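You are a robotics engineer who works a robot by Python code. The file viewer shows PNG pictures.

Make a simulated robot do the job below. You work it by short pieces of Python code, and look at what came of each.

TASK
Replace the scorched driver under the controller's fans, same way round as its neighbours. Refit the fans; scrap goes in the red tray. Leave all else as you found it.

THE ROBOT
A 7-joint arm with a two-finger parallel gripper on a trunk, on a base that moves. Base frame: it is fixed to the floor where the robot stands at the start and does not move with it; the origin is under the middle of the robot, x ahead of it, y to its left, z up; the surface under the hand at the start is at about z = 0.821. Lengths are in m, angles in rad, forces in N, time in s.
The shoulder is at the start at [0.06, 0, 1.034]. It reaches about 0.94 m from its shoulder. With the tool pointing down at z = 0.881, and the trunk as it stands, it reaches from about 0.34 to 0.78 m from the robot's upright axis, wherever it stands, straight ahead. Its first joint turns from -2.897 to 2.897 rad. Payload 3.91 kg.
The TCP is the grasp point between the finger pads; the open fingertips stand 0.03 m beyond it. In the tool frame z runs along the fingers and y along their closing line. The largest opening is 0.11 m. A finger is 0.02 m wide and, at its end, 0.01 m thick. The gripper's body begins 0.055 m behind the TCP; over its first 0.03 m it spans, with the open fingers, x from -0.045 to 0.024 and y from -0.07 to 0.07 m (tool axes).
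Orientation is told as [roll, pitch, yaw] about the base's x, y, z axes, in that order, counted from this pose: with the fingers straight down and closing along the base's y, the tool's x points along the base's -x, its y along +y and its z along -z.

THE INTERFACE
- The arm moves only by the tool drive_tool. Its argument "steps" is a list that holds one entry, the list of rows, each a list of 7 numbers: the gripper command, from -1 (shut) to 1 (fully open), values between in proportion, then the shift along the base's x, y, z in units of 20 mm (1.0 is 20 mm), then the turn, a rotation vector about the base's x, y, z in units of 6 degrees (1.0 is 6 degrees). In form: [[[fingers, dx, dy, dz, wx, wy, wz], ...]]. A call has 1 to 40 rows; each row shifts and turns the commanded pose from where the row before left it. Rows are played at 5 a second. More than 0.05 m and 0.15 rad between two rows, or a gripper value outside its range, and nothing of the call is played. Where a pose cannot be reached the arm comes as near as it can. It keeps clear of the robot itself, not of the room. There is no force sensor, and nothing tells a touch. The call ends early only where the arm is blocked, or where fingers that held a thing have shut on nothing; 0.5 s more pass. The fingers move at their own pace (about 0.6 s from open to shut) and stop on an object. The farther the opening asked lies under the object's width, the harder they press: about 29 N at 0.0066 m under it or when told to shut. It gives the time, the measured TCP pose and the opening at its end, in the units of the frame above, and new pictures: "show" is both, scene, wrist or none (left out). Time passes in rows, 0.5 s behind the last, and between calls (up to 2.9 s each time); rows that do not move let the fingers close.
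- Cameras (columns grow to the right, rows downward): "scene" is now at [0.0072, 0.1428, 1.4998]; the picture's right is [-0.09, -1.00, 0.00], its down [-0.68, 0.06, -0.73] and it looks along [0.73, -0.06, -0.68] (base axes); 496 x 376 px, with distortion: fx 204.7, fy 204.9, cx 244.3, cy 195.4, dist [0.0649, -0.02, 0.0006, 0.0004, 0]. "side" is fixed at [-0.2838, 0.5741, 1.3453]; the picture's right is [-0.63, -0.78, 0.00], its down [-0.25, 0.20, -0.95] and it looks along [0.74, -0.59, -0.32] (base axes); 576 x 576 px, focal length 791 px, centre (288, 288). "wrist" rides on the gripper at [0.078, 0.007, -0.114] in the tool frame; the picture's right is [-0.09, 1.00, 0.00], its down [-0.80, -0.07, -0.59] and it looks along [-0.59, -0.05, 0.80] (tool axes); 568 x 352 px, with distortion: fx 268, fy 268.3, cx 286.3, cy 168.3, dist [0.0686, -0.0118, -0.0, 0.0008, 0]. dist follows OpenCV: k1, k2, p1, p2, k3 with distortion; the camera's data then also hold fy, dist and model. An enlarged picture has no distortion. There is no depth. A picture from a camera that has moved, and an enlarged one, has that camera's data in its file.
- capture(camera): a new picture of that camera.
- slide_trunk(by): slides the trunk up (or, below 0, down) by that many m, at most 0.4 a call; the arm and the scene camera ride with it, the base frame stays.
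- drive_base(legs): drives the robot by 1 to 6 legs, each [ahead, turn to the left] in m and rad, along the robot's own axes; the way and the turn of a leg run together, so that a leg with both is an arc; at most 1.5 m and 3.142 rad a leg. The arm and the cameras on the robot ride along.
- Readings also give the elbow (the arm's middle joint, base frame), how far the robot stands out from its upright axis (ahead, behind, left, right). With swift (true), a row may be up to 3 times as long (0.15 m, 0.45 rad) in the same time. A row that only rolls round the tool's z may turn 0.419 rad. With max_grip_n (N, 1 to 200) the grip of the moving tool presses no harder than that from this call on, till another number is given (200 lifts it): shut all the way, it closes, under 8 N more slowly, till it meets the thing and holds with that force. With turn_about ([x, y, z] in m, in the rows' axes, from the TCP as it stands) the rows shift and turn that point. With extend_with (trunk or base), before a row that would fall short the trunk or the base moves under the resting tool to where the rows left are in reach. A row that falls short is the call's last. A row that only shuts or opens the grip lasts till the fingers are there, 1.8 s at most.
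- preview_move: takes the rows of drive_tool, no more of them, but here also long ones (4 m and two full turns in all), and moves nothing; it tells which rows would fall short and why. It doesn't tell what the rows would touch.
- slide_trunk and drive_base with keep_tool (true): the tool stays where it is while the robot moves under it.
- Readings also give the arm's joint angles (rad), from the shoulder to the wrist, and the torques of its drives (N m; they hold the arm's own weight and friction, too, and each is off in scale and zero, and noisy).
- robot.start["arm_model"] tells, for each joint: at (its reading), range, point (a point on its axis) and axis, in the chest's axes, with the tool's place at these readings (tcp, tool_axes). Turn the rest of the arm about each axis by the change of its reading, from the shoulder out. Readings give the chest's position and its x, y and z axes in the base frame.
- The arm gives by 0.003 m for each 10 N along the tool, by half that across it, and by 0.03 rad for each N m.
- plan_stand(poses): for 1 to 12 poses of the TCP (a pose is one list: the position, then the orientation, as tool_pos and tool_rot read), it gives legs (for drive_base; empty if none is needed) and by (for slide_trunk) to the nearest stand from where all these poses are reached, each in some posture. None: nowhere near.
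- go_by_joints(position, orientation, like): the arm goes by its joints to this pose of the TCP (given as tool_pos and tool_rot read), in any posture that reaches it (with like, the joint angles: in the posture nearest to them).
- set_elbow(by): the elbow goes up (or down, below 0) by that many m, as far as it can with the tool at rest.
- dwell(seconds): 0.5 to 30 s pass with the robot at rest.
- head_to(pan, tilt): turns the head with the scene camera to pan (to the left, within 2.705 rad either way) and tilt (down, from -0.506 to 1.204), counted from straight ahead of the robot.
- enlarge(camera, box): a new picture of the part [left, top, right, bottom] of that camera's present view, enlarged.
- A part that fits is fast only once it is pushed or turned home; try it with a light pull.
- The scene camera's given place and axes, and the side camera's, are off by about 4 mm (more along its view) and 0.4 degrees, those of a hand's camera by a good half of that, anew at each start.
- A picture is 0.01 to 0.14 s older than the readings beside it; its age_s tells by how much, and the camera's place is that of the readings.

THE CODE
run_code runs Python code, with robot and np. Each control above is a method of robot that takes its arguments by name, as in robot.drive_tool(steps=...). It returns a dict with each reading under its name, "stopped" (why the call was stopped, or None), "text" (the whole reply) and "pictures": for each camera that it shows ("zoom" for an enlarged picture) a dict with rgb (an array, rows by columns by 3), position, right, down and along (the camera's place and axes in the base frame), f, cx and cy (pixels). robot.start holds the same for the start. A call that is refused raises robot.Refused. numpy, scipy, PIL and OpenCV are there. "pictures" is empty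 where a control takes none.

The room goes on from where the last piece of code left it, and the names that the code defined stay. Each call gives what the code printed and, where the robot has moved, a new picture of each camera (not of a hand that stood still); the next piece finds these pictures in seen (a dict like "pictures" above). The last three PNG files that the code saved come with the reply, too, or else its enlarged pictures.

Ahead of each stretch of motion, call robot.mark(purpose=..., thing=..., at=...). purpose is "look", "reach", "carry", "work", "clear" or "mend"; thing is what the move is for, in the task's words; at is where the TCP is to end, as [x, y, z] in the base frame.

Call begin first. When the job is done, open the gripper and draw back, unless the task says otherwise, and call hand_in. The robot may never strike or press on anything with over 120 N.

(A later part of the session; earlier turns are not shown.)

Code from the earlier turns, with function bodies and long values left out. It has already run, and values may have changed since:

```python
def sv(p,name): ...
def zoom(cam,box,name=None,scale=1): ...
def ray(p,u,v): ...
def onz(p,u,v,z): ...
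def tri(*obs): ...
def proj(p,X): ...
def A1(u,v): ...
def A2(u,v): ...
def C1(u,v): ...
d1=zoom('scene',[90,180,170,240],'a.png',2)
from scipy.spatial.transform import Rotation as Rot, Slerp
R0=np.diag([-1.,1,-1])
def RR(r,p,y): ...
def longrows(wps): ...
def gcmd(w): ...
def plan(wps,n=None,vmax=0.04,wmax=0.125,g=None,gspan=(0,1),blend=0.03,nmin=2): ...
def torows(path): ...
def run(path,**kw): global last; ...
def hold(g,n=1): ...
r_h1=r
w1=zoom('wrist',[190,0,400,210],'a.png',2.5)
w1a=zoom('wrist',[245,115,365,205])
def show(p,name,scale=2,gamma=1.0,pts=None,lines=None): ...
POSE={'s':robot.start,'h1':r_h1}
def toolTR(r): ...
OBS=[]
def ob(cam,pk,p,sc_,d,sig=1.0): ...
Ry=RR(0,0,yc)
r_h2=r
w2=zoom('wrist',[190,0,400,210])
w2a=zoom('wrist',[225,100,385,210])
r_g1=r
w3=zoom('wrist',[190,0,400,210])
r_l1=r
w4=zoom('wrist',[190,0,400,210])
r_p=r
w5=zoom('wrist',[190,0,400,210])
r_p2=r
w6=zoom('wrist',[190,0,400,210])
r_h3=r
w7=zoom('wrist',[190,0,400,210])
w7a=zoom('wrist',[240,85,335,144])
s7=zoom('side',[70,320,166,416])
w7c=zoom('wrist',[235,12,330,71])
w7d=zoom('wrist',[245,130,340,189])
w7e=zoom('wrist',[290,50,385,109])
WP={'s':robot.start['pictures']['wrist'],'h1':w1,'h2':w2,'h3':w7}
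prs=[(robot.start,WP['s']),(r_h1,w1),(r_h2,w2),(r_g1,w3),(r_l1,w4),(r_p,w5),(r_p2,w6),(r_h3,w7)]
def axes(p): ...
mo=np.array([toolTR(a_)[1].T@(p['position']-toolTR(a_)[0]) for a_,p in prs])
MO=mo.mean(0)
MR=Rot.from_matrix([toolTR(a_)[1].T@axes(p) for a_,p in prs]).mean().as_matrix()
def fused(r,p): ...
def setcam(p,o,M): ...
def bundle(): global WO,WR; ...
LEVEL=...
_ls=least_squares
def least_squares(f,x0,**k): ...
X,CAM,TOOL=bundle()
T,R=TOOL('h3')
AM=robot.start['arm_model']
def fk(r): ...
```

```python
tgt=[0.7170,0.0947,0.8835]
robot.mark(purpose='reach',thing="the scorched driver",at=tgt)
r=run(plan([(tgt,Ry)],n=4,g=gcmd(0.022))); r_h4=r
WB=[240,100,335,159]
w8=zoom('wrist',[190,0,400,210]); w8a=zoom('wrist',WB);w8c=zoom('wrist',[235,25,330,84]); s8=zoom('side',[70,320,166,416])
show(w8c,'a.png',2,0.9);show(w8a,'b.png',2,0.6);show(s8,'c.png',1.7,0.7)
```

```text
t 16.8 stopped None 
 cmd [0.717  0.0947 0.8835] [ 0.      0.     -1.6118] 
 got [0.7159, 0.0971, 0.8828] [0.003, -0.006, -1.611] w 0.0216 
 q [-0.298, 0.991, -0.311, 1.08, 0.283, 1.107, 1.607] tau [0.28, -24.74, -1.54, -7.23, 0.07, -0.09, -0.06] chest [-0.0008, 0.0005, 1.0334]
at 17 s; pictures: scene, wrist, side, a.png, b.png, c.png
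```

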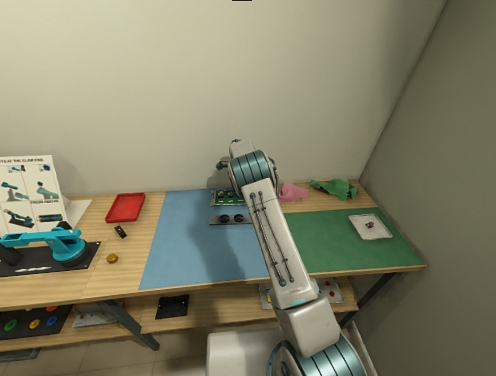

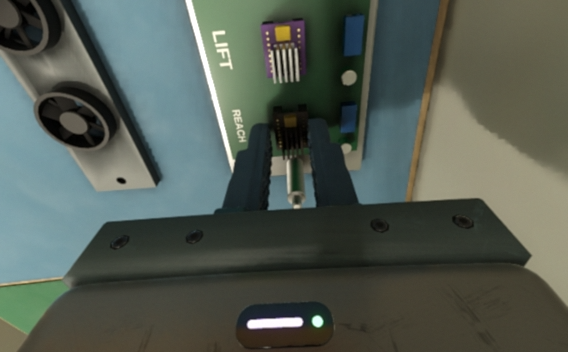

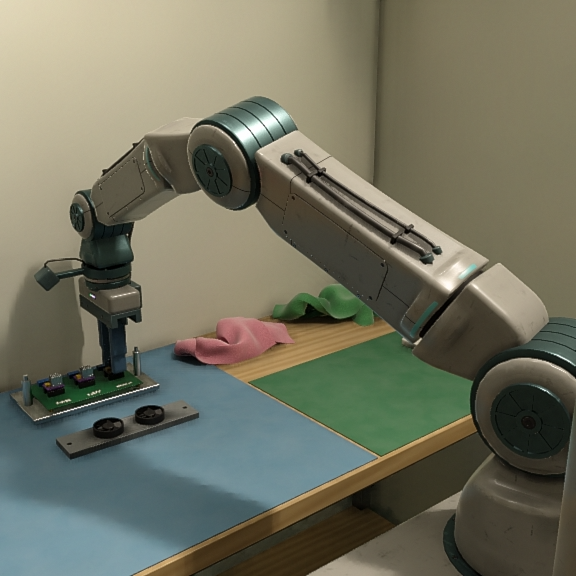

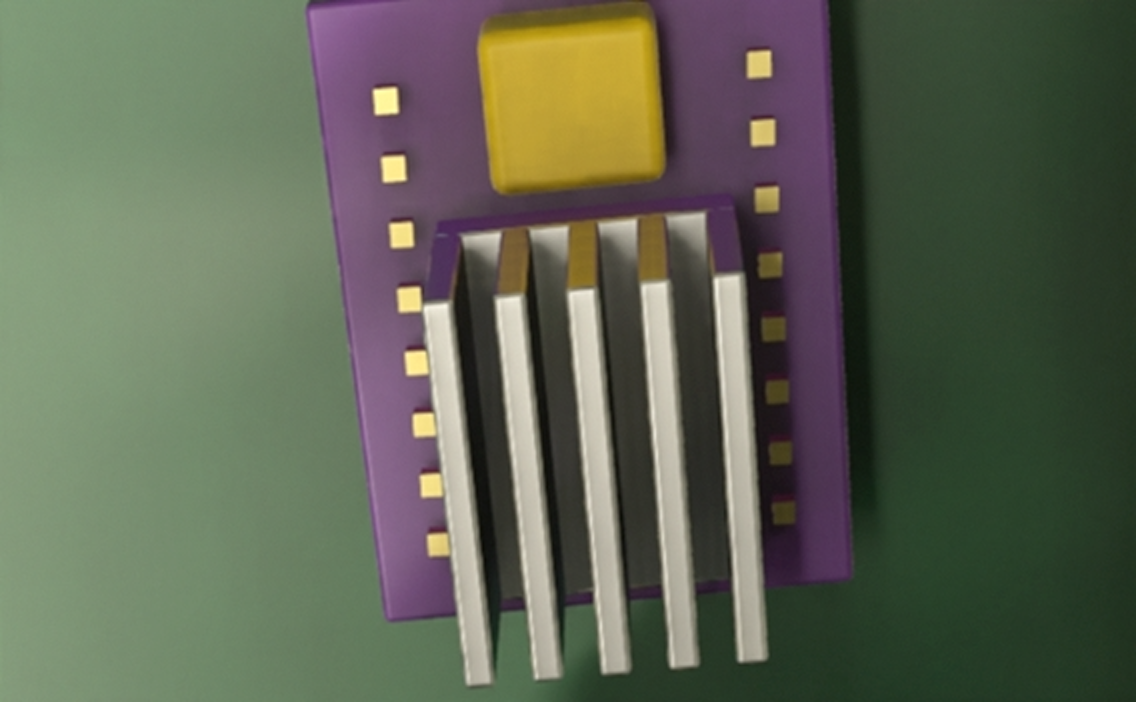

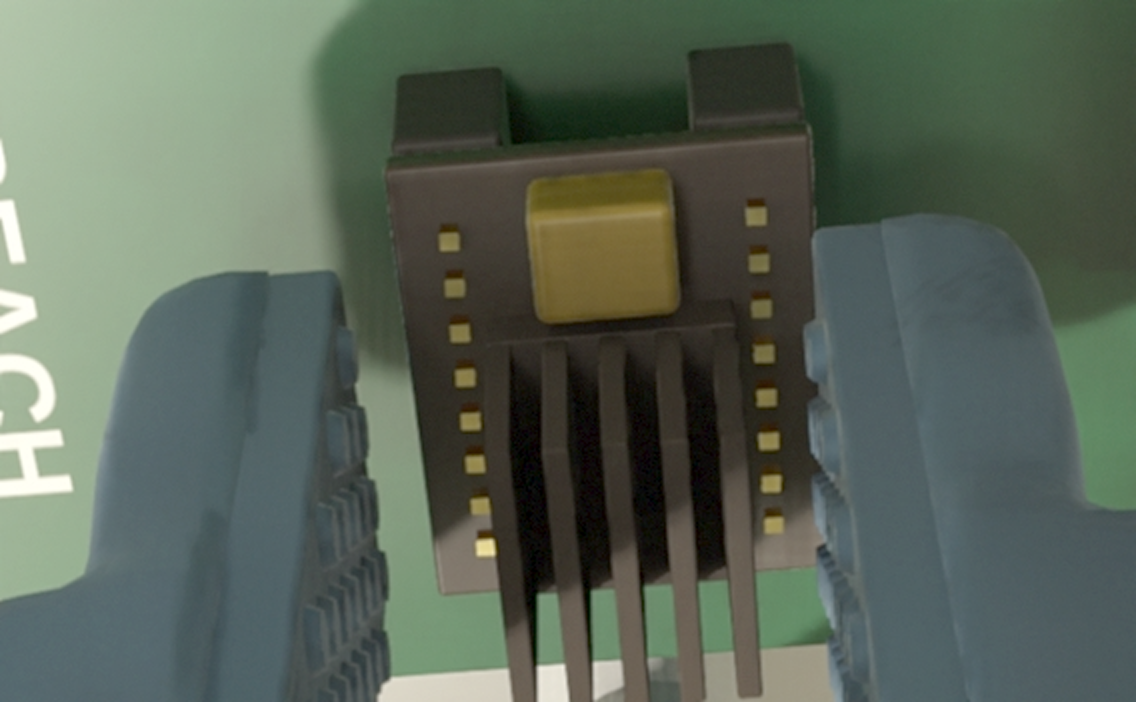

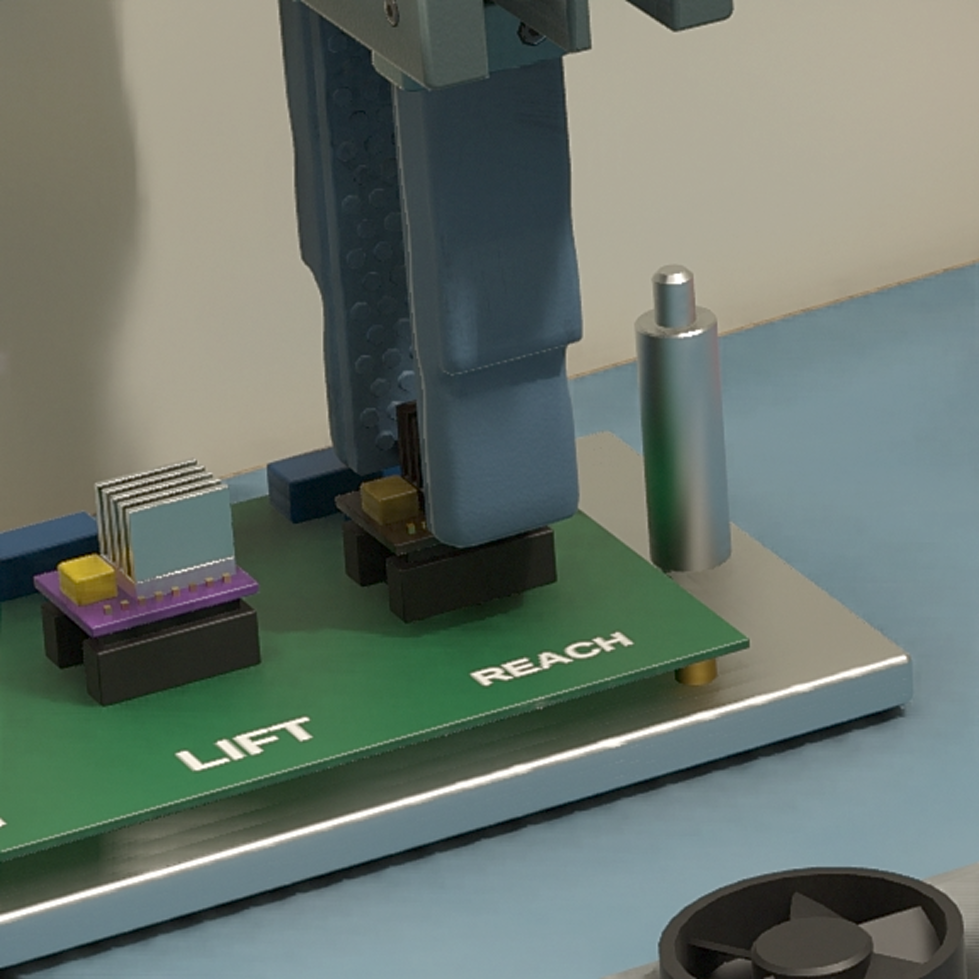

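```python
POSE['h4']=r_h4;WP['h4']=w8
ob('wrist','h3',w7c,2,dict(Mp_F1=(398,173),Mp_F8=(443,568),Mp_B1=(723,141),Mp_B8=(747,539)),0.5)
ob('wrist','h3',w7a,2,dict(Rp_F1=(446,241),Rp_F8=(479,525),Rp_B1=(719,217),Rp_B8=(737,504)),0.5)
ob('wrist','h4',w8c,2,dict(Mp_F1=(385.5,101),Mp_F8=(438.5,545),Mp_B1=(759,64.5),Mp_B8=(783.5,512)),0.5)
ob('wrist','h4',w8c,2,dict(M_FR=(386,621),M_BR=(852,579),Mh_FL=(424,304),Mh_BL=(742,272),Mh_FR=(467,687),Mh_BR=(767,660)))
ob('wrist','h4',w8a,2,dict(Rp_F1=(449,241),Rp_F8=(486,547),Rp_B1=(756,215),Rp_B8=(773.5,524)),0.5)
ob('wrist','h4',w8a,2,{'R_FL':(386,169),'R_BL':(812,134),'R_FR':(439,595),'Rh_BR':(762,696)})
ob('wrist','h4',w8a,2,{'F+-':(337,270),'F++':(814,231)},1.5)
ob('side','h4',s8,1.7,{'F++':(361,477)},2)
LEVEL+=[[a_+b_ for a_ in('Mp_','Rp_') for b_ in('F1','F8','B1','B8')]]
X,CAM,TOOL=bundle()
T,R=TOOL('h4')
for k,v in X.items():
    if k[0] in 'MR': print(k,v,(R.T@(v-T)*1000).round(2))
for pre,ss in (('R_',('FL','FR','BL','BR')),('Rh_',('FL','FR','BL','BR')),('Rp_',('F1','F8','B1','B8')),('Mp_',('F1','F8','B1','B8'))):
    v=np.mean([X[pre+s_] for s_ in ss],0);print(pre,v,(R.T@(v-T)*1000).round(2))
```

```text
rms 0.38899303947045255 bad []
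side [-0.0001  0.0016  0.003  -0.0008  0.0029 -0.0008] 
scene [ 0.0026  0.     -0.0042  0.0008  0.0006 -0.0047] 
wrist [-0.0024 -0.0036 -0.0011  0.0051 -0.0024 -0.001 ] 
finger [-0.0001  0.0009 -0.0001]
s [ 0.0001  0.      0.     -0.      0.      0.    ] [ 0.3027 -0.1927  1.0198]
h1 [-0.0003  0.0007 -0.0003  0.0001  0.0003 -0.0001] [0.7168 0.1489 0.9555]
h2 [ 0.0002 -0.0004 -0.0001  0.0001 -0.0002  0.0001] [0.7203 0.1416 0.9028]
h3 [ 0.0001  0.0003  0.      0.0002 -0.0001  0.0002] [0.7167 0.0971 0.9074]
h4 [-0.0001 -0.0006  0.0003 -0.0002  0.     -0.0003] [0.7158 0.0963 0.8837]
M_BL [0.7301 0.1551 0.8511] [59.57 11.89 32.3 ]
M_BR [0.7291 0.1304 0.851 ] [34.76 11.86 32.5 ]
M_FL [0.7092 0.1559 0.8511] [59.52 -9.02 32.27]
M_FR [0.7082 0.1312 0.851 ] [34.77 -9.05 32.49]
Mh_BL [0.7254 0.1469 0.8651] [51.07  7.6  18.32]
Mh_BR [0.7249 0.132  0.8651] [36.16  7.68 18.45]
Mh_FL [0.7133 0.1474 0.8652] [51.06 -4.59 18.19]
Mh_FR [0.7126 0.1325 0.8652] [36.19 -4.66 18.3 ]
Mp_B1 [0.7271 0.1516 0.8515] [55.89  9.   31.92]
Mp_B8 [0.7263 0.1338 0.8515] [38.08  8.98 32.03]
Mp_F1 [0.7118 0.1522 0.8515] [55.89 -6.26 31.89]
Mp_F8 [0.7111 0.1343 0.8515] [38.02 -6.26 31.98]
R_BL [0.7284 0.1091 0.851 ] [13.52 11.99 32.62]
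R_BR [0.7273 0.0844 0.851 ] [-11.23  11.92  32.78]
R_FL [0.7075 0.11   0.8511] [13.56 -8.92 32.55]
R_FR [0.7064 0.0852 0.851 ] [-11.25  -9.03  32.78]
Rh_BL [0.7237 0.101  0.8651] [ 5.09  7.71 18.6 ]
Rh_BR [0.7231 0.0862 0.8651] [-9.73  7.67 18.68]
Rh_FL [0.7114 0.1016 0.8652] [ 5.22 -4.59 18.44]
Rh_FR [0.7108 0.0867 0.8652] [-9.69 -4.66 18.55]
Rp_B1 [0.7253 0.1055 0.8515] [ 9.75  9.02 32.21]
Rp_B8 [0.7246 0.0876 0.8515] [-8.13  9.04 32.32]
Rp_F1 [0.71   0.106  0.8515] [ 9.69 -6.23 32.17]
Rp_F8 [0.7093 0.0882 0.8515] [-8.18 -6.2  32.28]
R_ [0.7174 0.0972 0.851 ] [ 1.15  1.49 32.68]
Rh_ [0.7173 0.0938 0.8652] [-2.28  1.53 18.57]
Rp_ [0.7173 0.0968 0.8515] [ 0.78  1.41 32.25]
Mp_ [0.7191 0.143  0.8515] [46.97  1.37 31.96]
at 17 s; pictures: none, as the robot has not moved
```

```python
tgt=np.array([0.7184,0.0947,0.8835])
robot.mark(purpose='reach',thing="the scorched driver",at=list(tgt))
r=run([(tgt,Ry,gcmd(0.018)),(tgt,Ry,-1.0),(tgt,Ry,-1.0)]); r_g2=r
w9=zoom('wrist',[190,0,400,210]); w9a=zoom('wrist',WB);w9c=zoom('wrist',[235,25,330,84]); s9=zoom('side',[70,320,166,416])
show(w9c,'a.png',2,0.9);show(w9a,'b.png',2,0.6);show(s9,'c.png',1.7,0.7)
```

```text
t 17.7 stopped None 
 cmd [0.7184 0.0947 0.8835] [ 0.      0.     -1.6118] 
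 got [0.7166, 0.0957, 0.8845] [0.001, -0.006, -1.611] w 0.0111 
 q [-0.298, 0.993, -0.311, 1.075, 0.283, 1.112, 1.607] tau [0.17, -25.39, -1.75, -7.72, 0.07, -0.33, -0.04] chest [-0.0009, 0.0004, 1.0334]
at 18 s; pictures: scene, wrist, side, a.png, b.png, c.png
```

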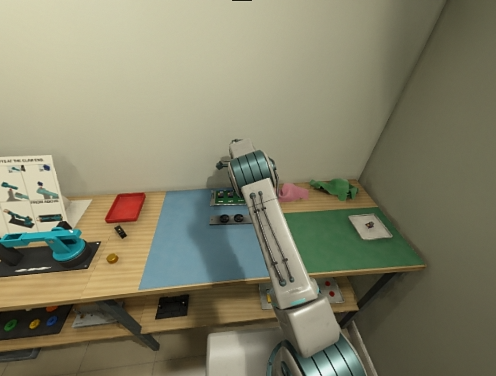

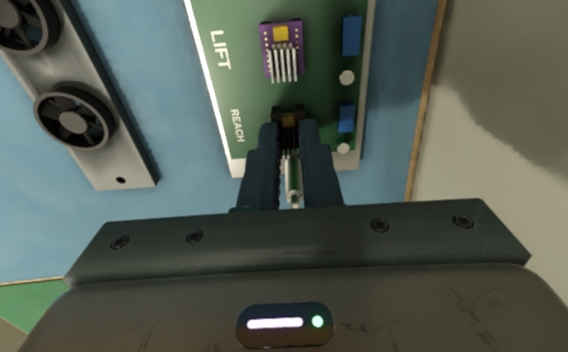

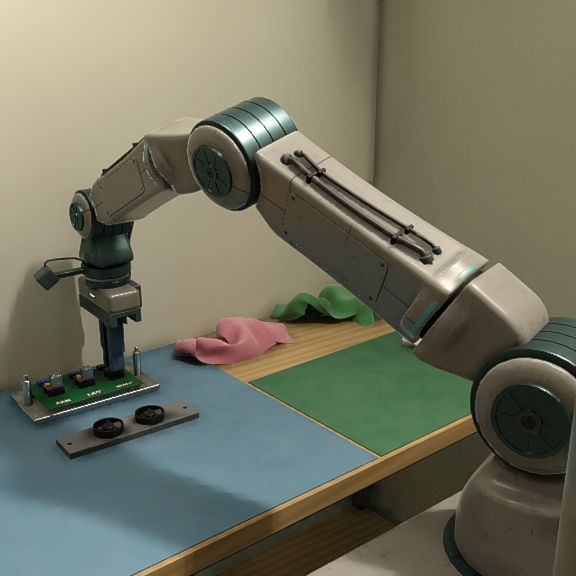

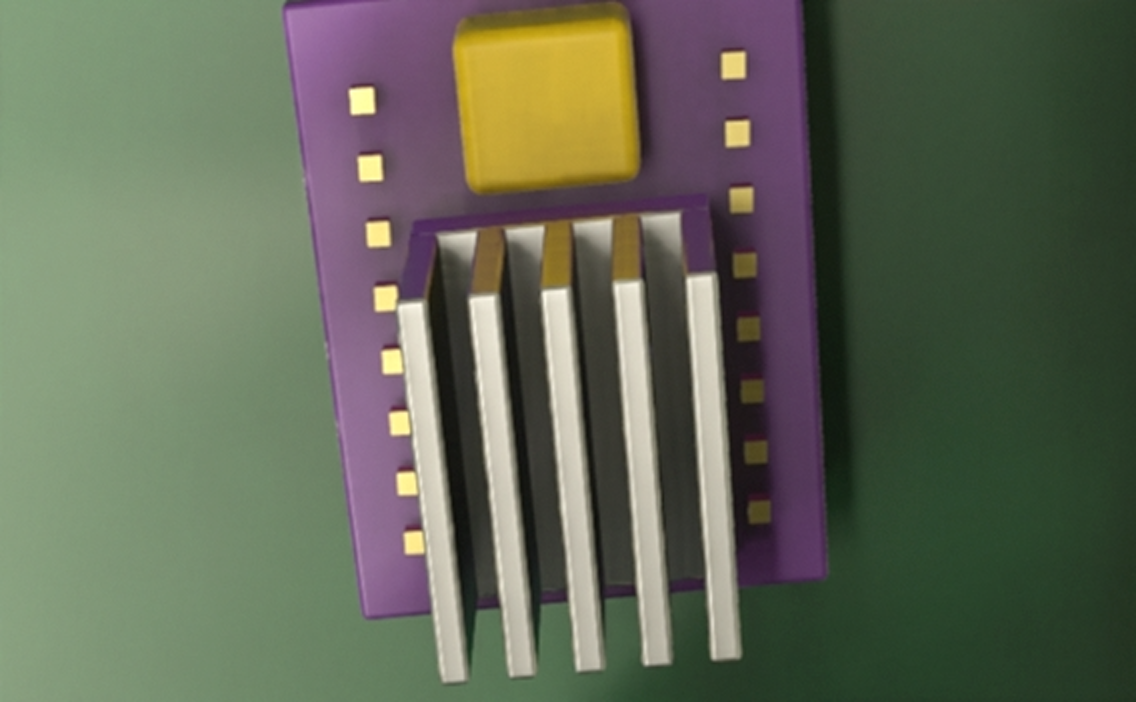

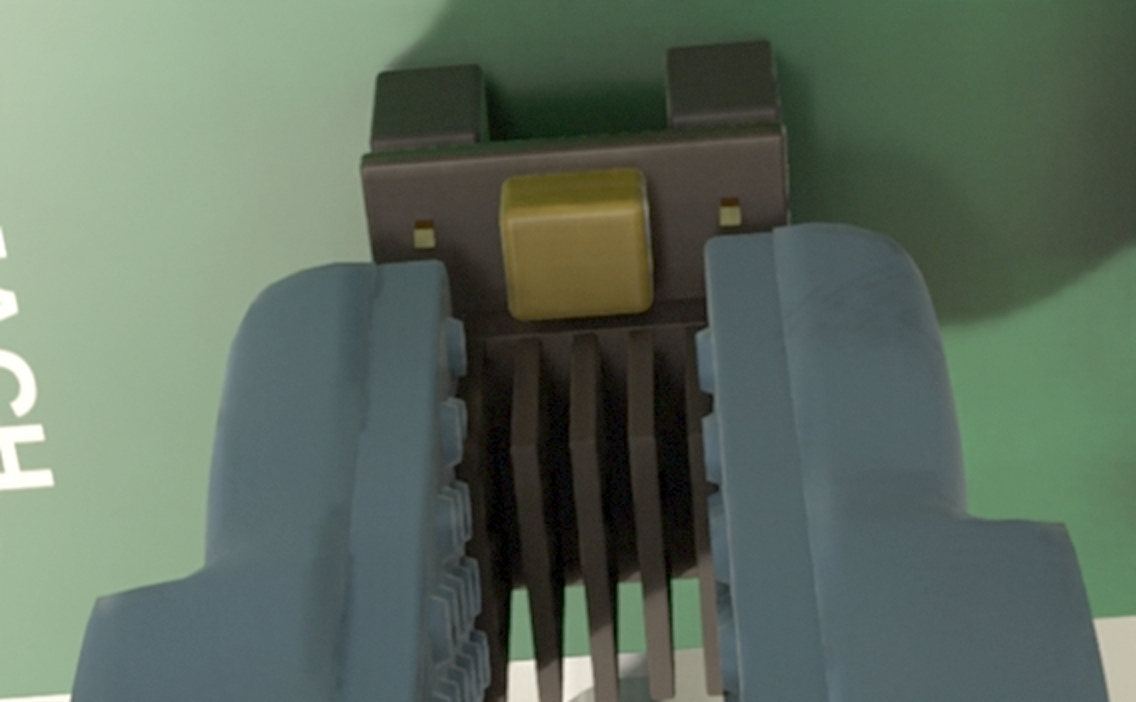

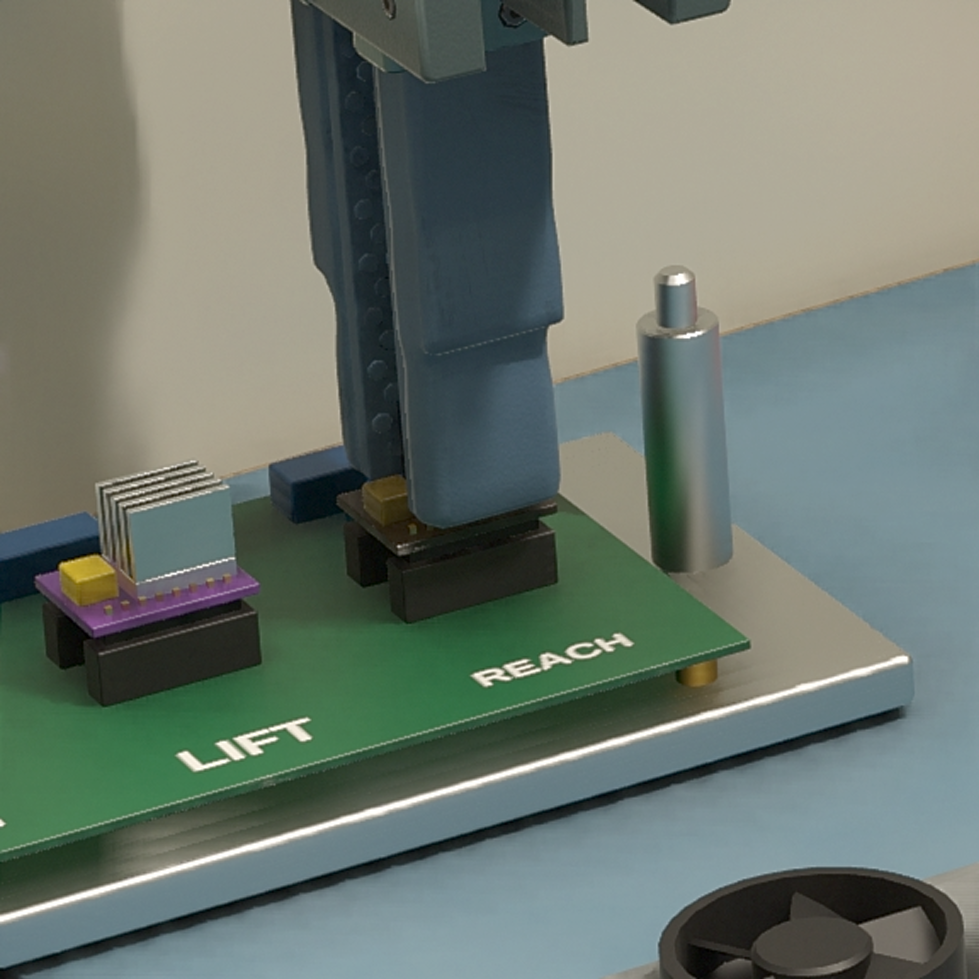

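```python
robot.mark(purpose='work',thing="the scorched driver",at=[0.718,0.0947,0.896])
r=run([(np.array([0.7181,0.0947,z]),Ry,-1.0) for z in (0.885,0.887,0.8895,0.8925,0.896)]); r_l2=r
w10=zoom('wrist',[190,0,400,210]); w10a=zoom('wrist',[240,90,335,149]);w10c=zoom('wrist',[235,15,330,74]); s10=zoom('side',[70,320,166,416])
show(w10c,'a.png',2,0.9);show(w10a,'b.png',2,0.6);show(s10,'c.png',1.7,0.7)
```

```text
t 19.1 stopped None 
 cmd [0.7181 0.0947 0.896 ] [ 0.      0.     -1.6118] 
 got [0.7168, 0.0974, 0.8968] [0.003, -0.006, -1.611] w 0.0111 
 q [-0.3, 0.979, -0.312, 1.066, 0.279, 1.133, 1.611] tau [-0.01, -24.13, -1.78, -7.18, 0.02, 0.02, -0.03] chest [-0.0009, 0.0005, 1.0335]
at 19 s; pictures: scene, wrist, side, a.png, b.png, c.png
```

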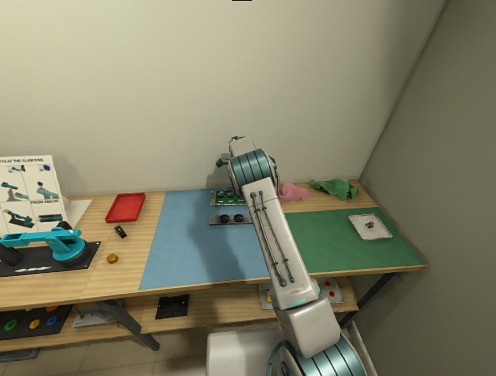

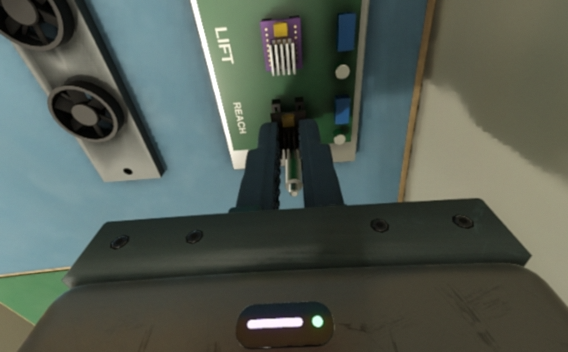

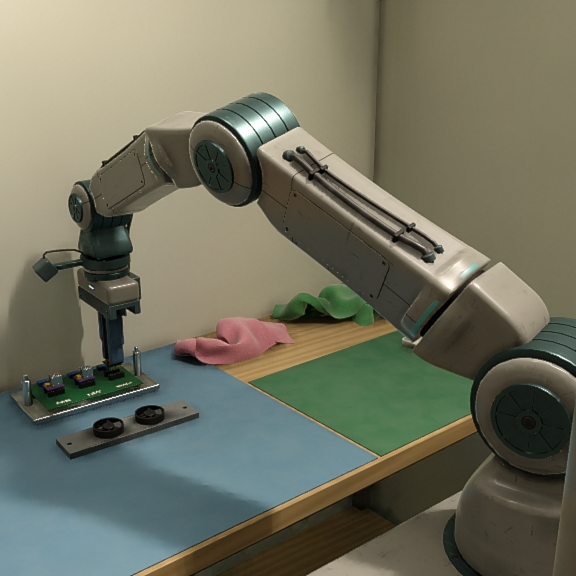

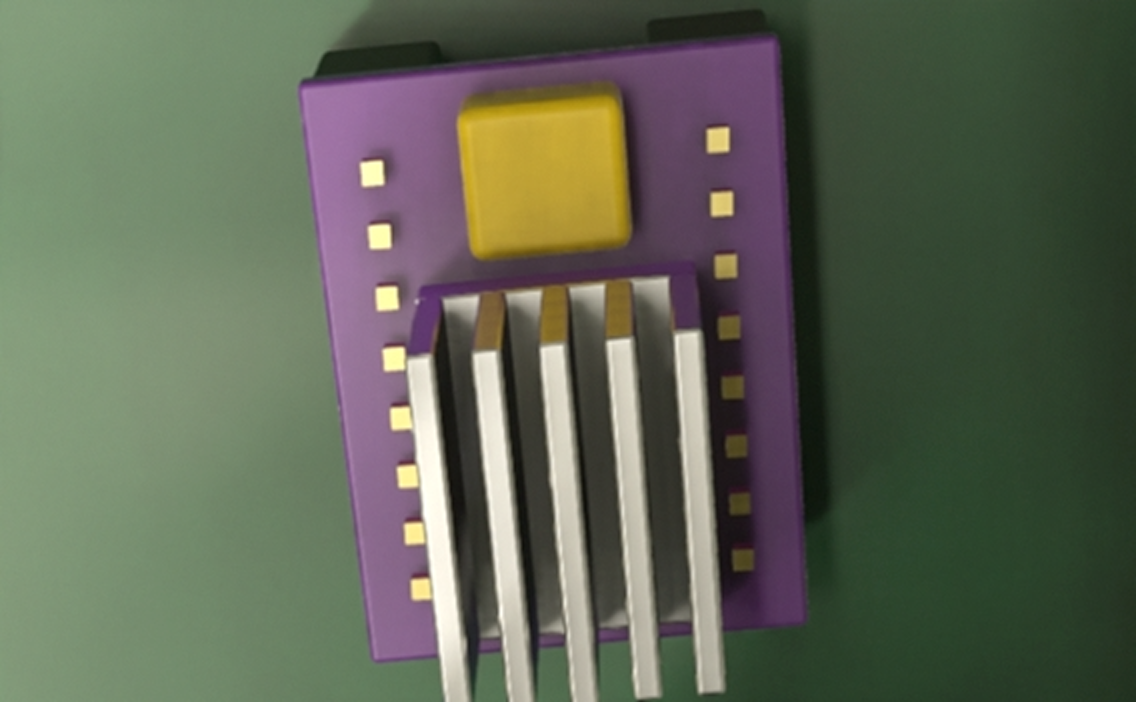

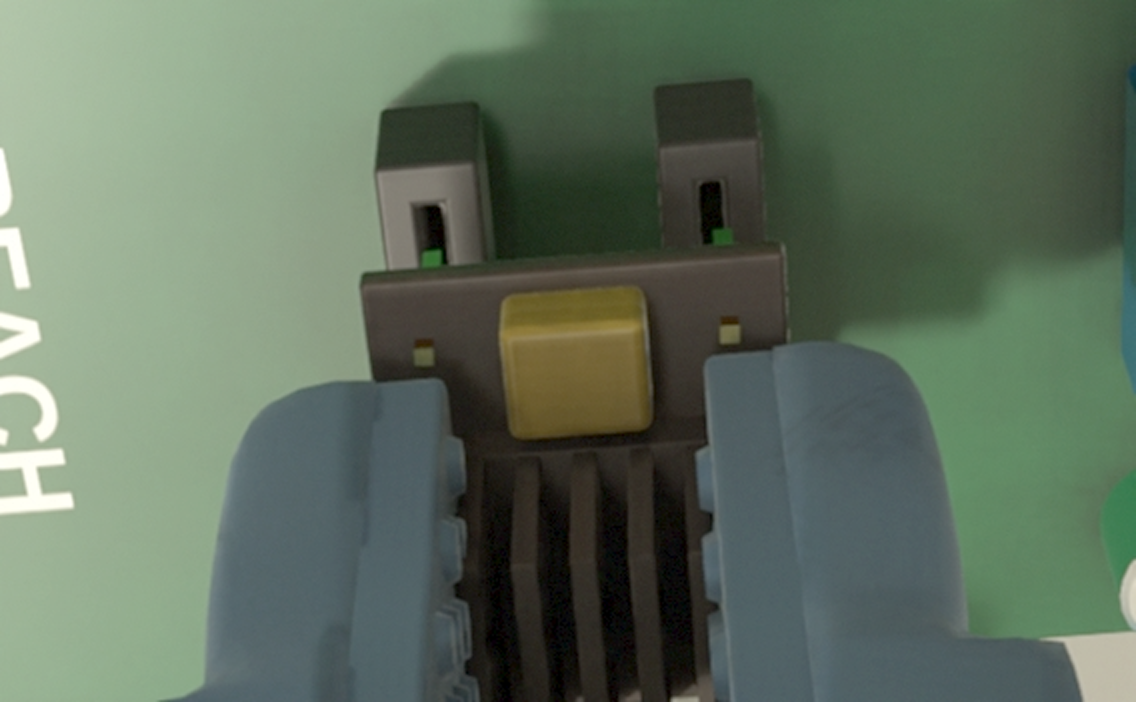

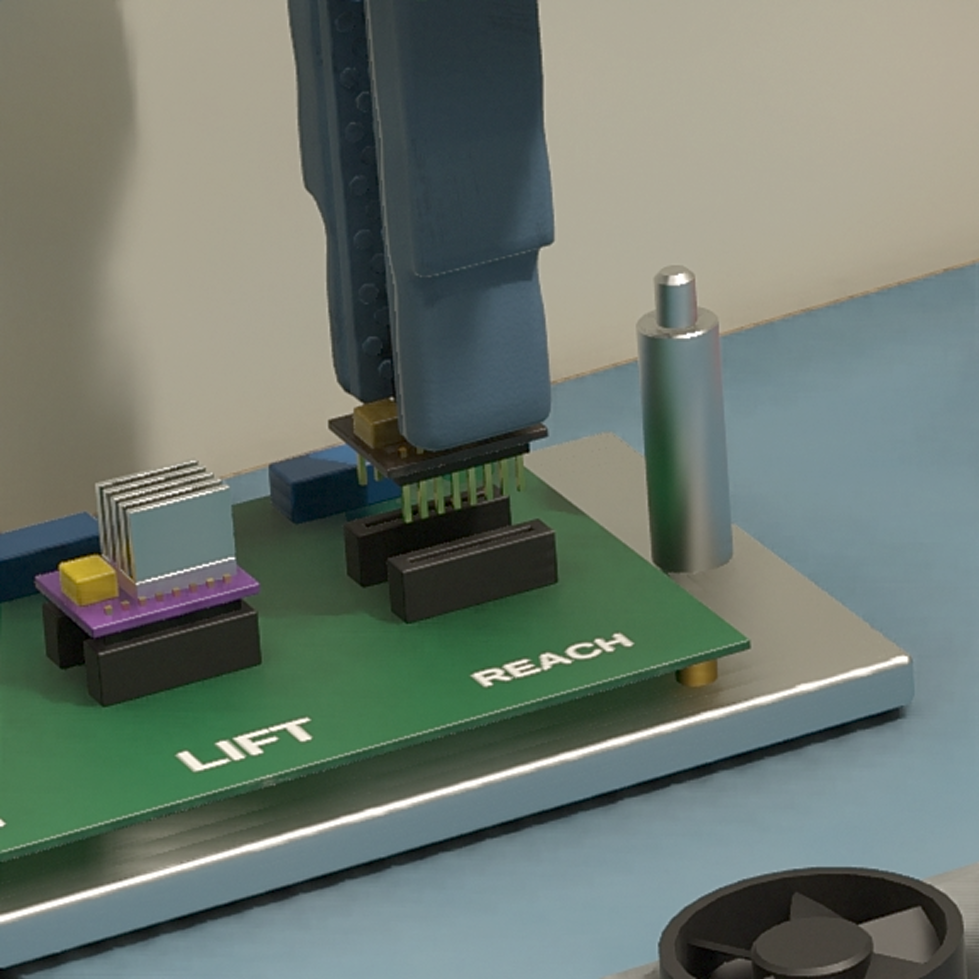

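```python
cd=CAM('scene',d1)
for n,uv in dict(BL=(340,178),BR=(660,157),FR=(548,468),FL=(186,492)).items(): print(n,onz(cd,uv[0]/2,uv[1]/2,0.845))
for n,uv in dict(BR=(680,208),FR=(568,512),FL=(218,538)).items(): print(n,onz(cd,uv[0]/2,uv[1]/2,0.821))
def leanpose(tip,lean,yaw,az):
    Q=Rot.from_rotvec(np.radians(lean)*np.array([np.sin(az),-np.cos(az),0]))*RR(0,0,yaw)
    z=(Q.as_matrix()@R0)[:,2]
    return np.array(tip)-0.043*z,Q
for tip in ([0.648,0.578,0.83],[0.655,0.585,0.83]):
  for lean in (15,20,25,30,35):
    p1,Q=leanpose(tip,lean,np.radians(-122),np.radians(44))
    print(tip,lean,p1,robot.preview_move(steps=[longrows([([0.718,0.095,0.95],Ry),(p1+[-0.01,-0.01,0.06],Q),(p1,Q)])])['text'])
```

```text
BL [0.7673 0.6649 0.845 ]
BR [0.7698 0.5487 0.845 ]
FR [0.6134 0.5441 0.845 ]
FL [0.6122 0.6603 0.845 ]
BR [0.7672 0.5481 0.821 ]
FR [0.6147 0.5461 0.821 ]
FL [0.6124 0.6603 0.821 ]
[0.648, 0.578, 0.83] 15 [0.64   0.5703 0.8715] would fall short: row 2, 3 (row 2: the arm is stretched; short by 0.043 m and 0.052 rad; no clear posture reaches the last pose from here; it does with the base 0.2 m ahead and 0.0 to the left; it does with the tool turned by [0.436, -0.279, 0.035] rad about the base axes; with extend_with the robot looks for a place from which the rows are in reach)
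[0.648, 0.578, 0.83] 20 [0.6374 0.5678 0.8704] would fall short: row 3 (row 3: the arm is stretched; short by 0.031 m and 0.0 rad; no clear posture reaches the last pose from here; it does with the base 0.1 m ahead and 0.0 to the left; it does with the tool turned by [0.436, -0.279, 0.052] rad about the base axes; with extend_with the robot looks for a place from which the rows are in reach)
[0.648, 0.578, 0.83] 25 [0.6349 0.5654 0.869 ] every row is in reach
[0.648, 0.578, 0.83] 30 [0.6325 0.5631 0.8672] every row is in reach
[0.648, 0.578, 0.83] 35 [0.6303 0.5609 0.8652] every row is in reach
[0.655, 0.585, 0.83] 15 [0.647  0.5773 0.8715] would fall short: row 2, 3 (row 2: the arm is stretched; short by 0.065 m and 0.07 rad; no clear posture reaches the last pose from here; it does with the base 0.2 m ahead and 0.0 to the left; it does with the tool turned by [0.436, -0.279, 0.035] rad about the base axes; with extend_with the robot looks for a place from which the rows are in reach)
[0.655, 0.585, 0.83] 20 [0.6444 0.5748 0.8704] would fall short: row 2, 3 (row 2: the arm is stretched; short by 0.016 m and 0.017 rad; no clear posture reaches the last pose from here; it does with the base 0.2 m ahead and 0.0 to the left; it does with the tool turned by [0.436, -0.279, 0.052] rad about the base axes; with extend_with the robot looks for a place from which the rows are in reach)
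[0.655, 0.585, 0.83] 25 [0.6419 0.5724 0.869 ] every row is in reach
[0.655, 0.585, 0.83] 30 [0.6395 0.5701 0.8672] every row is in reach
[0.655, 0.585, 0.83] 35 [0.6373 0.5679 0.8652] every row is in reach
at 19 s; pictures: scene, wrist, side
```

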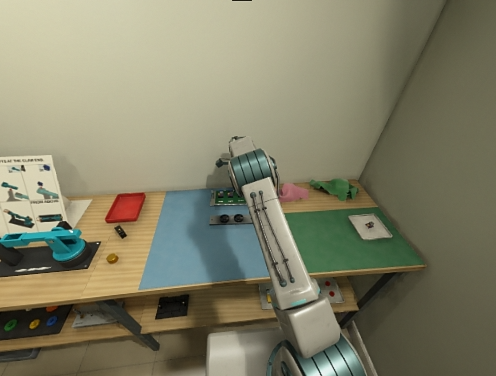

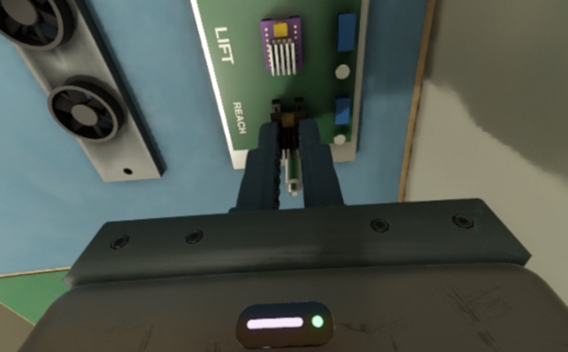

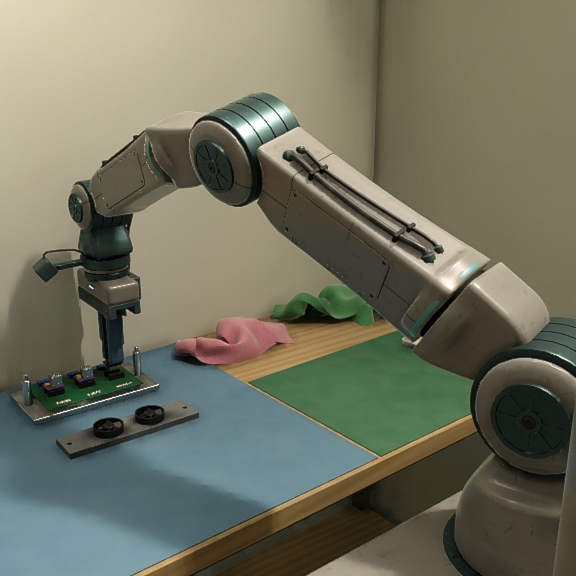

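```python
pt,Qt=leanpose([0.655,0.586,0.8305],26.5,np.radians(-124),np.radians(44))
Qm=Slerp([0,1],Rot.concatenate([Ry,Qt]))(0.7)
path=plan([([0.718,0.0947,0.955],Ry),([0.66,0.40,0.955],Qm),(pt+[-0.008,-0.008,0.06],Qt),(pt+[-0.003,-0.003,0.028],Qt)],n=18,blend=0.03)
print(robot.preview_move(steps=[torows(path+[(pt,Qt,-1.0)])])['text'])
print(np.array([p[0] for p in path]))
robot.mark(purpose='carry',thing="the scorched driver (scrap) to the red tray",at=list(pt))
r=run(path); r_t1=r
w11=zoom('wrist',[150,0,440,210]); c11=zoom('scene',[90,180,170,240])
show(w11,'a.png',2,0.9);show(c11,'b.png',2,0.9)
```

```text
every row is in reach
[[0.7181 0.0947 0.9019]
 [0.7181 0.0947 0.919 ]
 [0.7173 0.0988 0.9418]
 [0.7132 0.12   0.9547]
 [0.7059 0.1581 0.955 ]
 [0.6984 0.198  0.955 ]
 [0.6908 0.2378 0.955 ]
 [0.6833 0.2776 0.955 ]
 [0.6757 0.3174 0.955 ]
 [0.6681 0.3572 0.955 ]
 [0.6607 0.397  0.954 ]
 [0.654  0.4366 0.9492]
 [0.6476 0.4761 0.943 ]
 [0.6414 0.5143 0.9369]
 [0.6365 0.5465 0.9302]
 [0.6354 0.5643 0.9176]
 [0.6373 0.5688 0.9027]
 [0.6382 0.5697 0.897 ]]
t 23.1 stopped None 
 cmd [0.6382 0.5697 0.897 ] [ 0.1033  0.4516 -2.1405] 
 got [0.6382, 0.5705, 0.896] [0.099, 0.45, -2.146] w 0.0111 
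 q [-0.887, 1.258, -0.408, 0.559, 0.456, 0.911, 2.812] tau [0.26, -27.37, -1.85, -7.78, 0.0, -0.48, -0.01] chest [-0.0009, 0.0006, 1.0334]
at 23 s; pictures: scene, wrist, side, a.png, b.png
```

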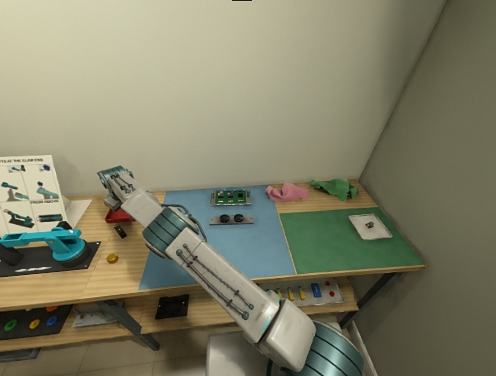

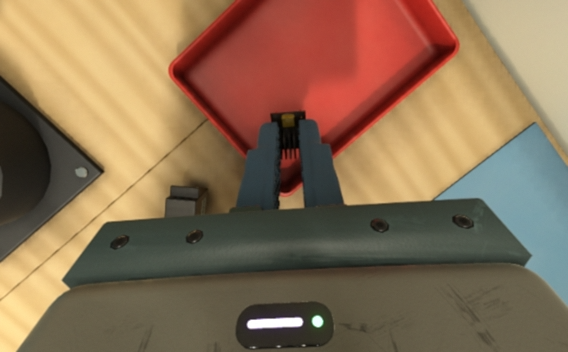

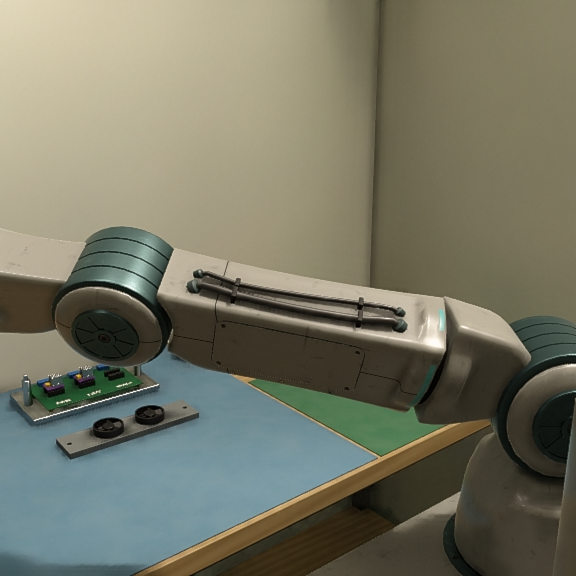

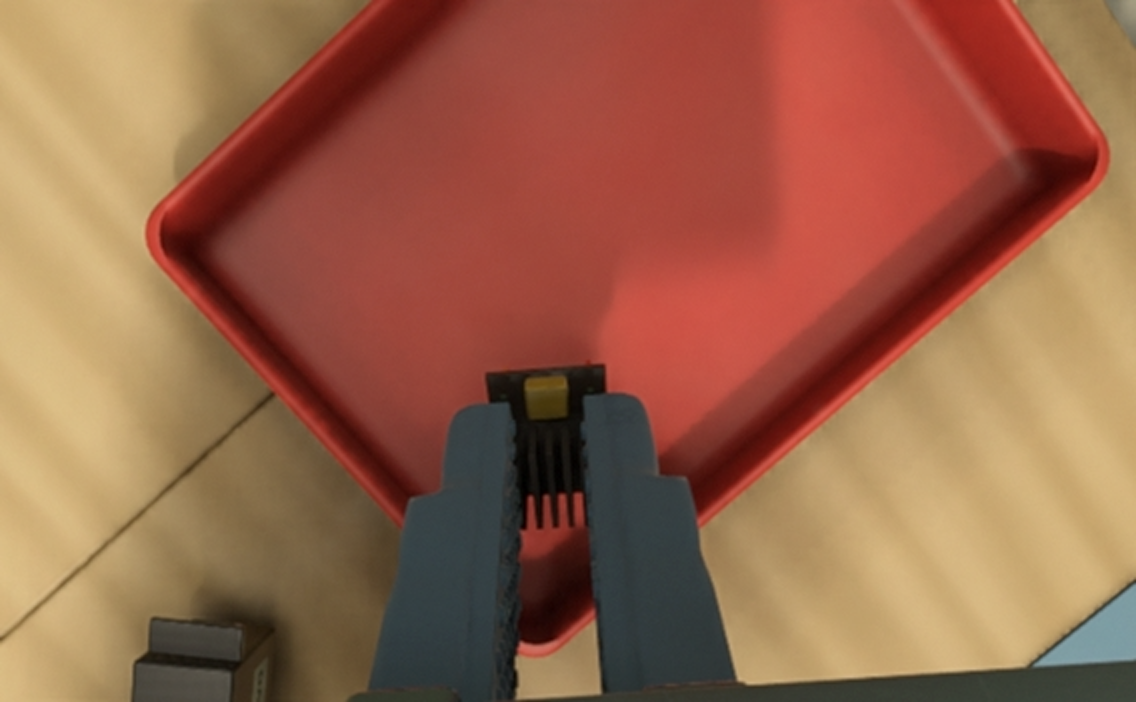

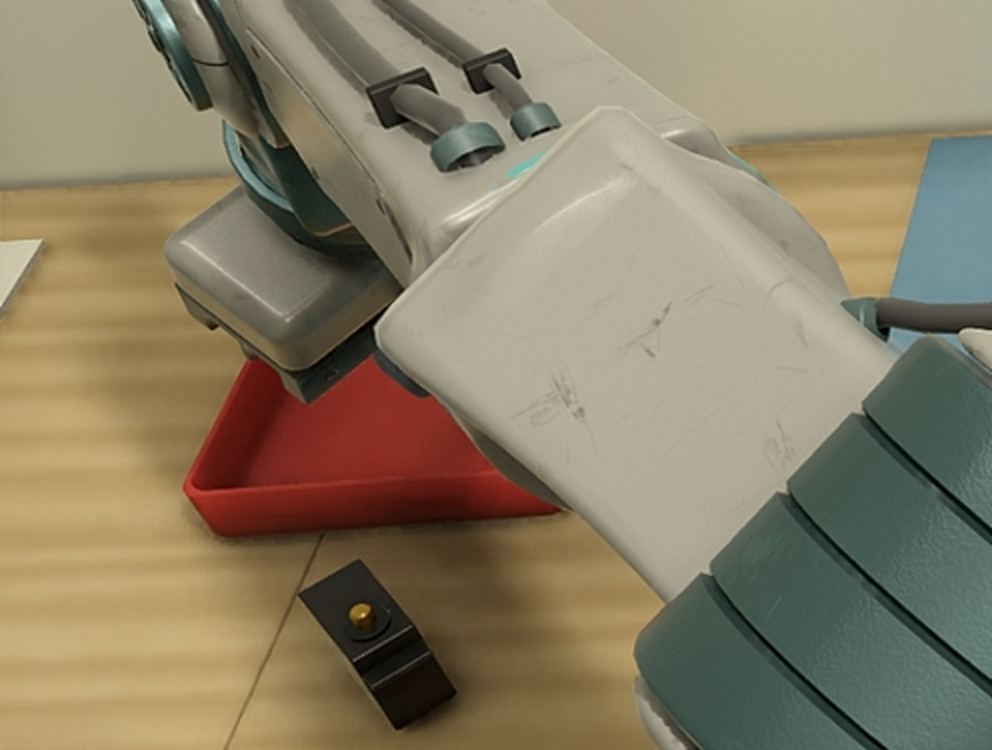

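```python
def WC(r,p):
    T,R=fused(r,p);return setcam(p,T+R@WO,R@WR)
cw=WC(r_t1,w11)
print(tri((cw,146/2,232/2),(cd,184/2,490/2)),tri((cw,1109/2,158/2),(cd,662/2,157/2)),tri((cw,540/2,657/2),(cd,548/2,468/2)))
for uv in [(200,318),(400,527),(700,528),(1000,278)]: print(onz(cw,uv[0]/2,uv[1]/2,0.844))
print('floor corner',onz(cw,1030/2,178/2,0.824),onz(cw,200/2,245/2,0.824))
cB=zoom('scene',[205,180,257,216]); cP=zoom('scene',[205,200,257,236]); sB=zoom('side',[85,350,145,410]); sP=zoom('side',[49,345,219,515]); sp2=zoom('scene',[350,212,390,240])
show(cB,'a.png',2,0.8);show(sB,'b.png',1.5,0.7);show(sp2,'c.png',2)
```

```text
(array([0.6146, 0.662 , 0.8434]), [0.0005, 0.0005]) (array([0.7736, 0.5499, 0.8418]), [0.0001, 0.0001]) (array([0.6173, 0.5456, 0.8416]), [0.001, 0.001])
[0.6116 0.6429 0.844 ]
[0.614 0.586 0.844]
[0.6621 0.545  0.844 ]
[0.7415 0.5455 0.844 ]
floor corner [0.769  0.5538 0.824 ] [0.6186 0.6593 0.824 ]
at 23 s; pictures: a.png, b.png, c.png
```

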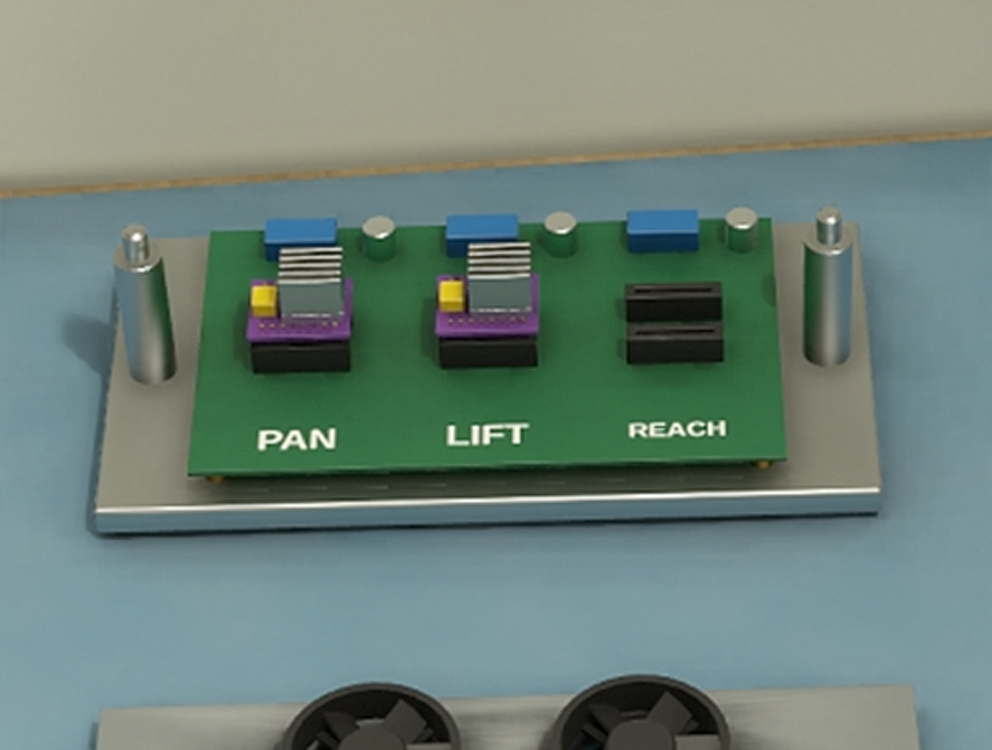

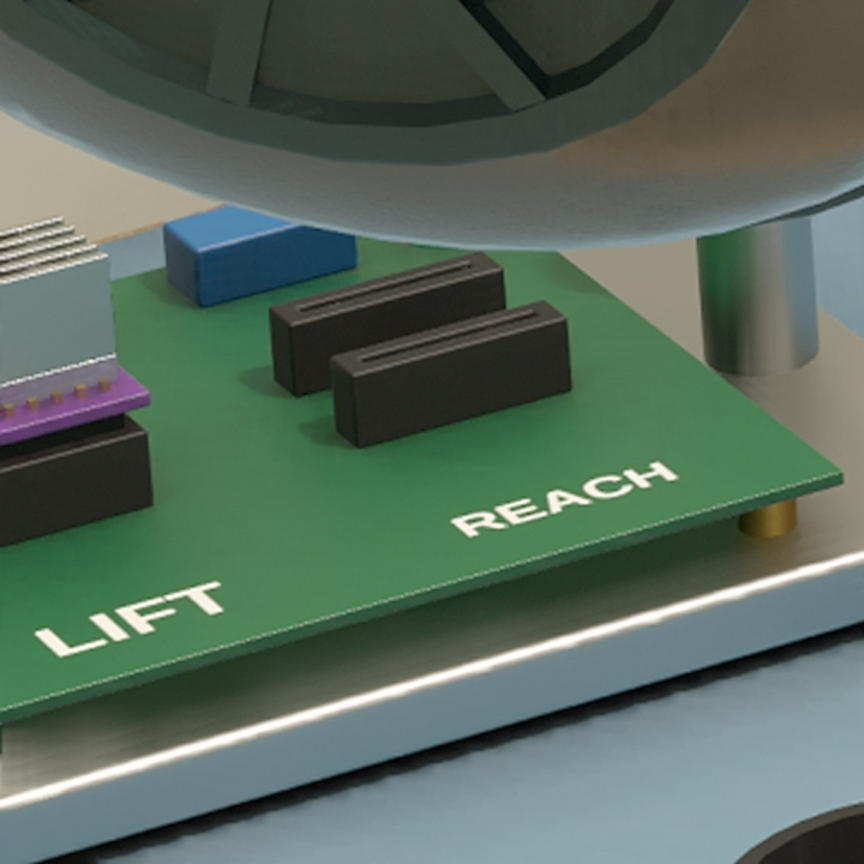

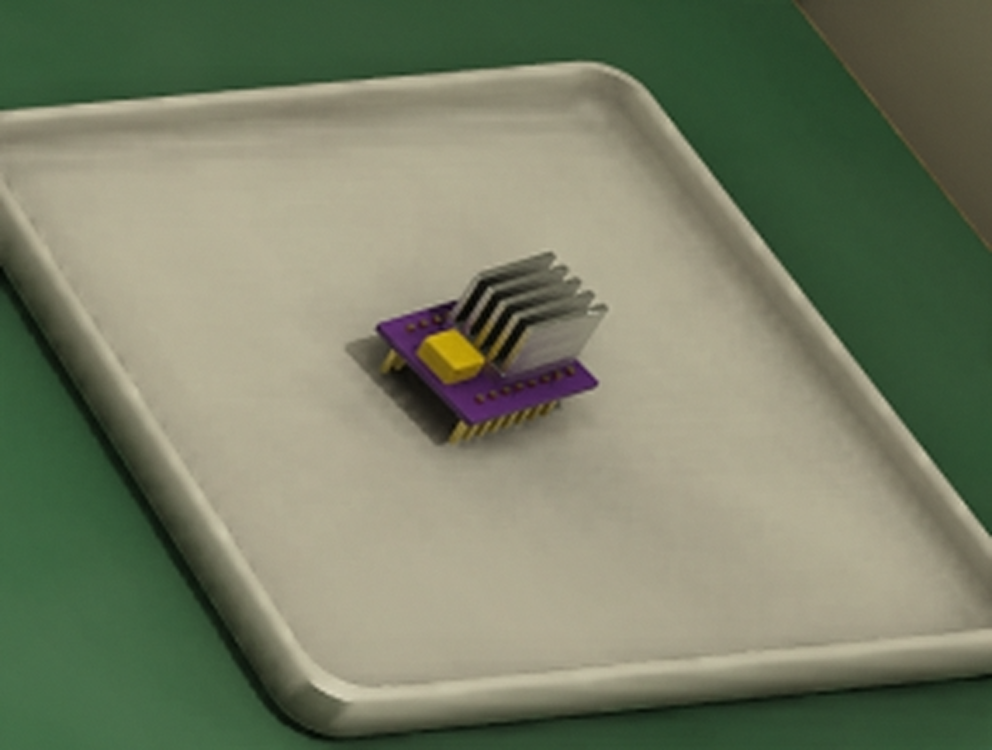

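```python
pt2=pt+[0,0,-0.0005]
robot.mark(purpose='carry',thing="the scorched driver (scrap) to the red tray",at=list(pt2))
r=run(plan([(pt2,Qt)],n=4))
w12=zoom('wrist',[225,80,385,180])
robot.mark(purpose='clear',thing="the scorched driver (scrap)",at=list(pt2))
r=run(hold(gcmd(0.025),1))
w13=zoom('wrist',[225,80,385,180])
show(w12,'a.png',1.5,0.8);show(w13,'b.png',1.5,0.8)
```

```text
t 24.4 stopped None 
 cmd [0.6412 0.5727 0.8685] [ 0.1033  0.4516 -2.1405] 
 got [0.6413, 0.5741, 0.8685] [0.1, 0.447, -2.143] w 0.0111 
 q [-0.876, 1.318, -0.405, 0.511, 0.457, 0.894, 2.819] tau [0.44, -28.36, -1.69, -7.27, -0.01, -0.53, -0.02] chest [-0.0009, 0.0006, 1.0334]
t 25.0 stopped None 
 cmd [0.6412 0.5727 0.8685] [ 0.1033  0.4516 -2.1405] 
 got [0.6429, 0.5729, 0.8681] [0.103, 0.451, -2.143] w 0.0252 
 q [-0.878, 1.316, -0.407, 0.52, 0.456, 0.888, 2.817] tau [0.1, -27.56, -1.3, -8.01, 0.14, -0.48, -0.03] chest [-0.0006, 0.0006, 1.0334]
at 25 s; pictures: scene, wrist, side, a.png, b.png
```

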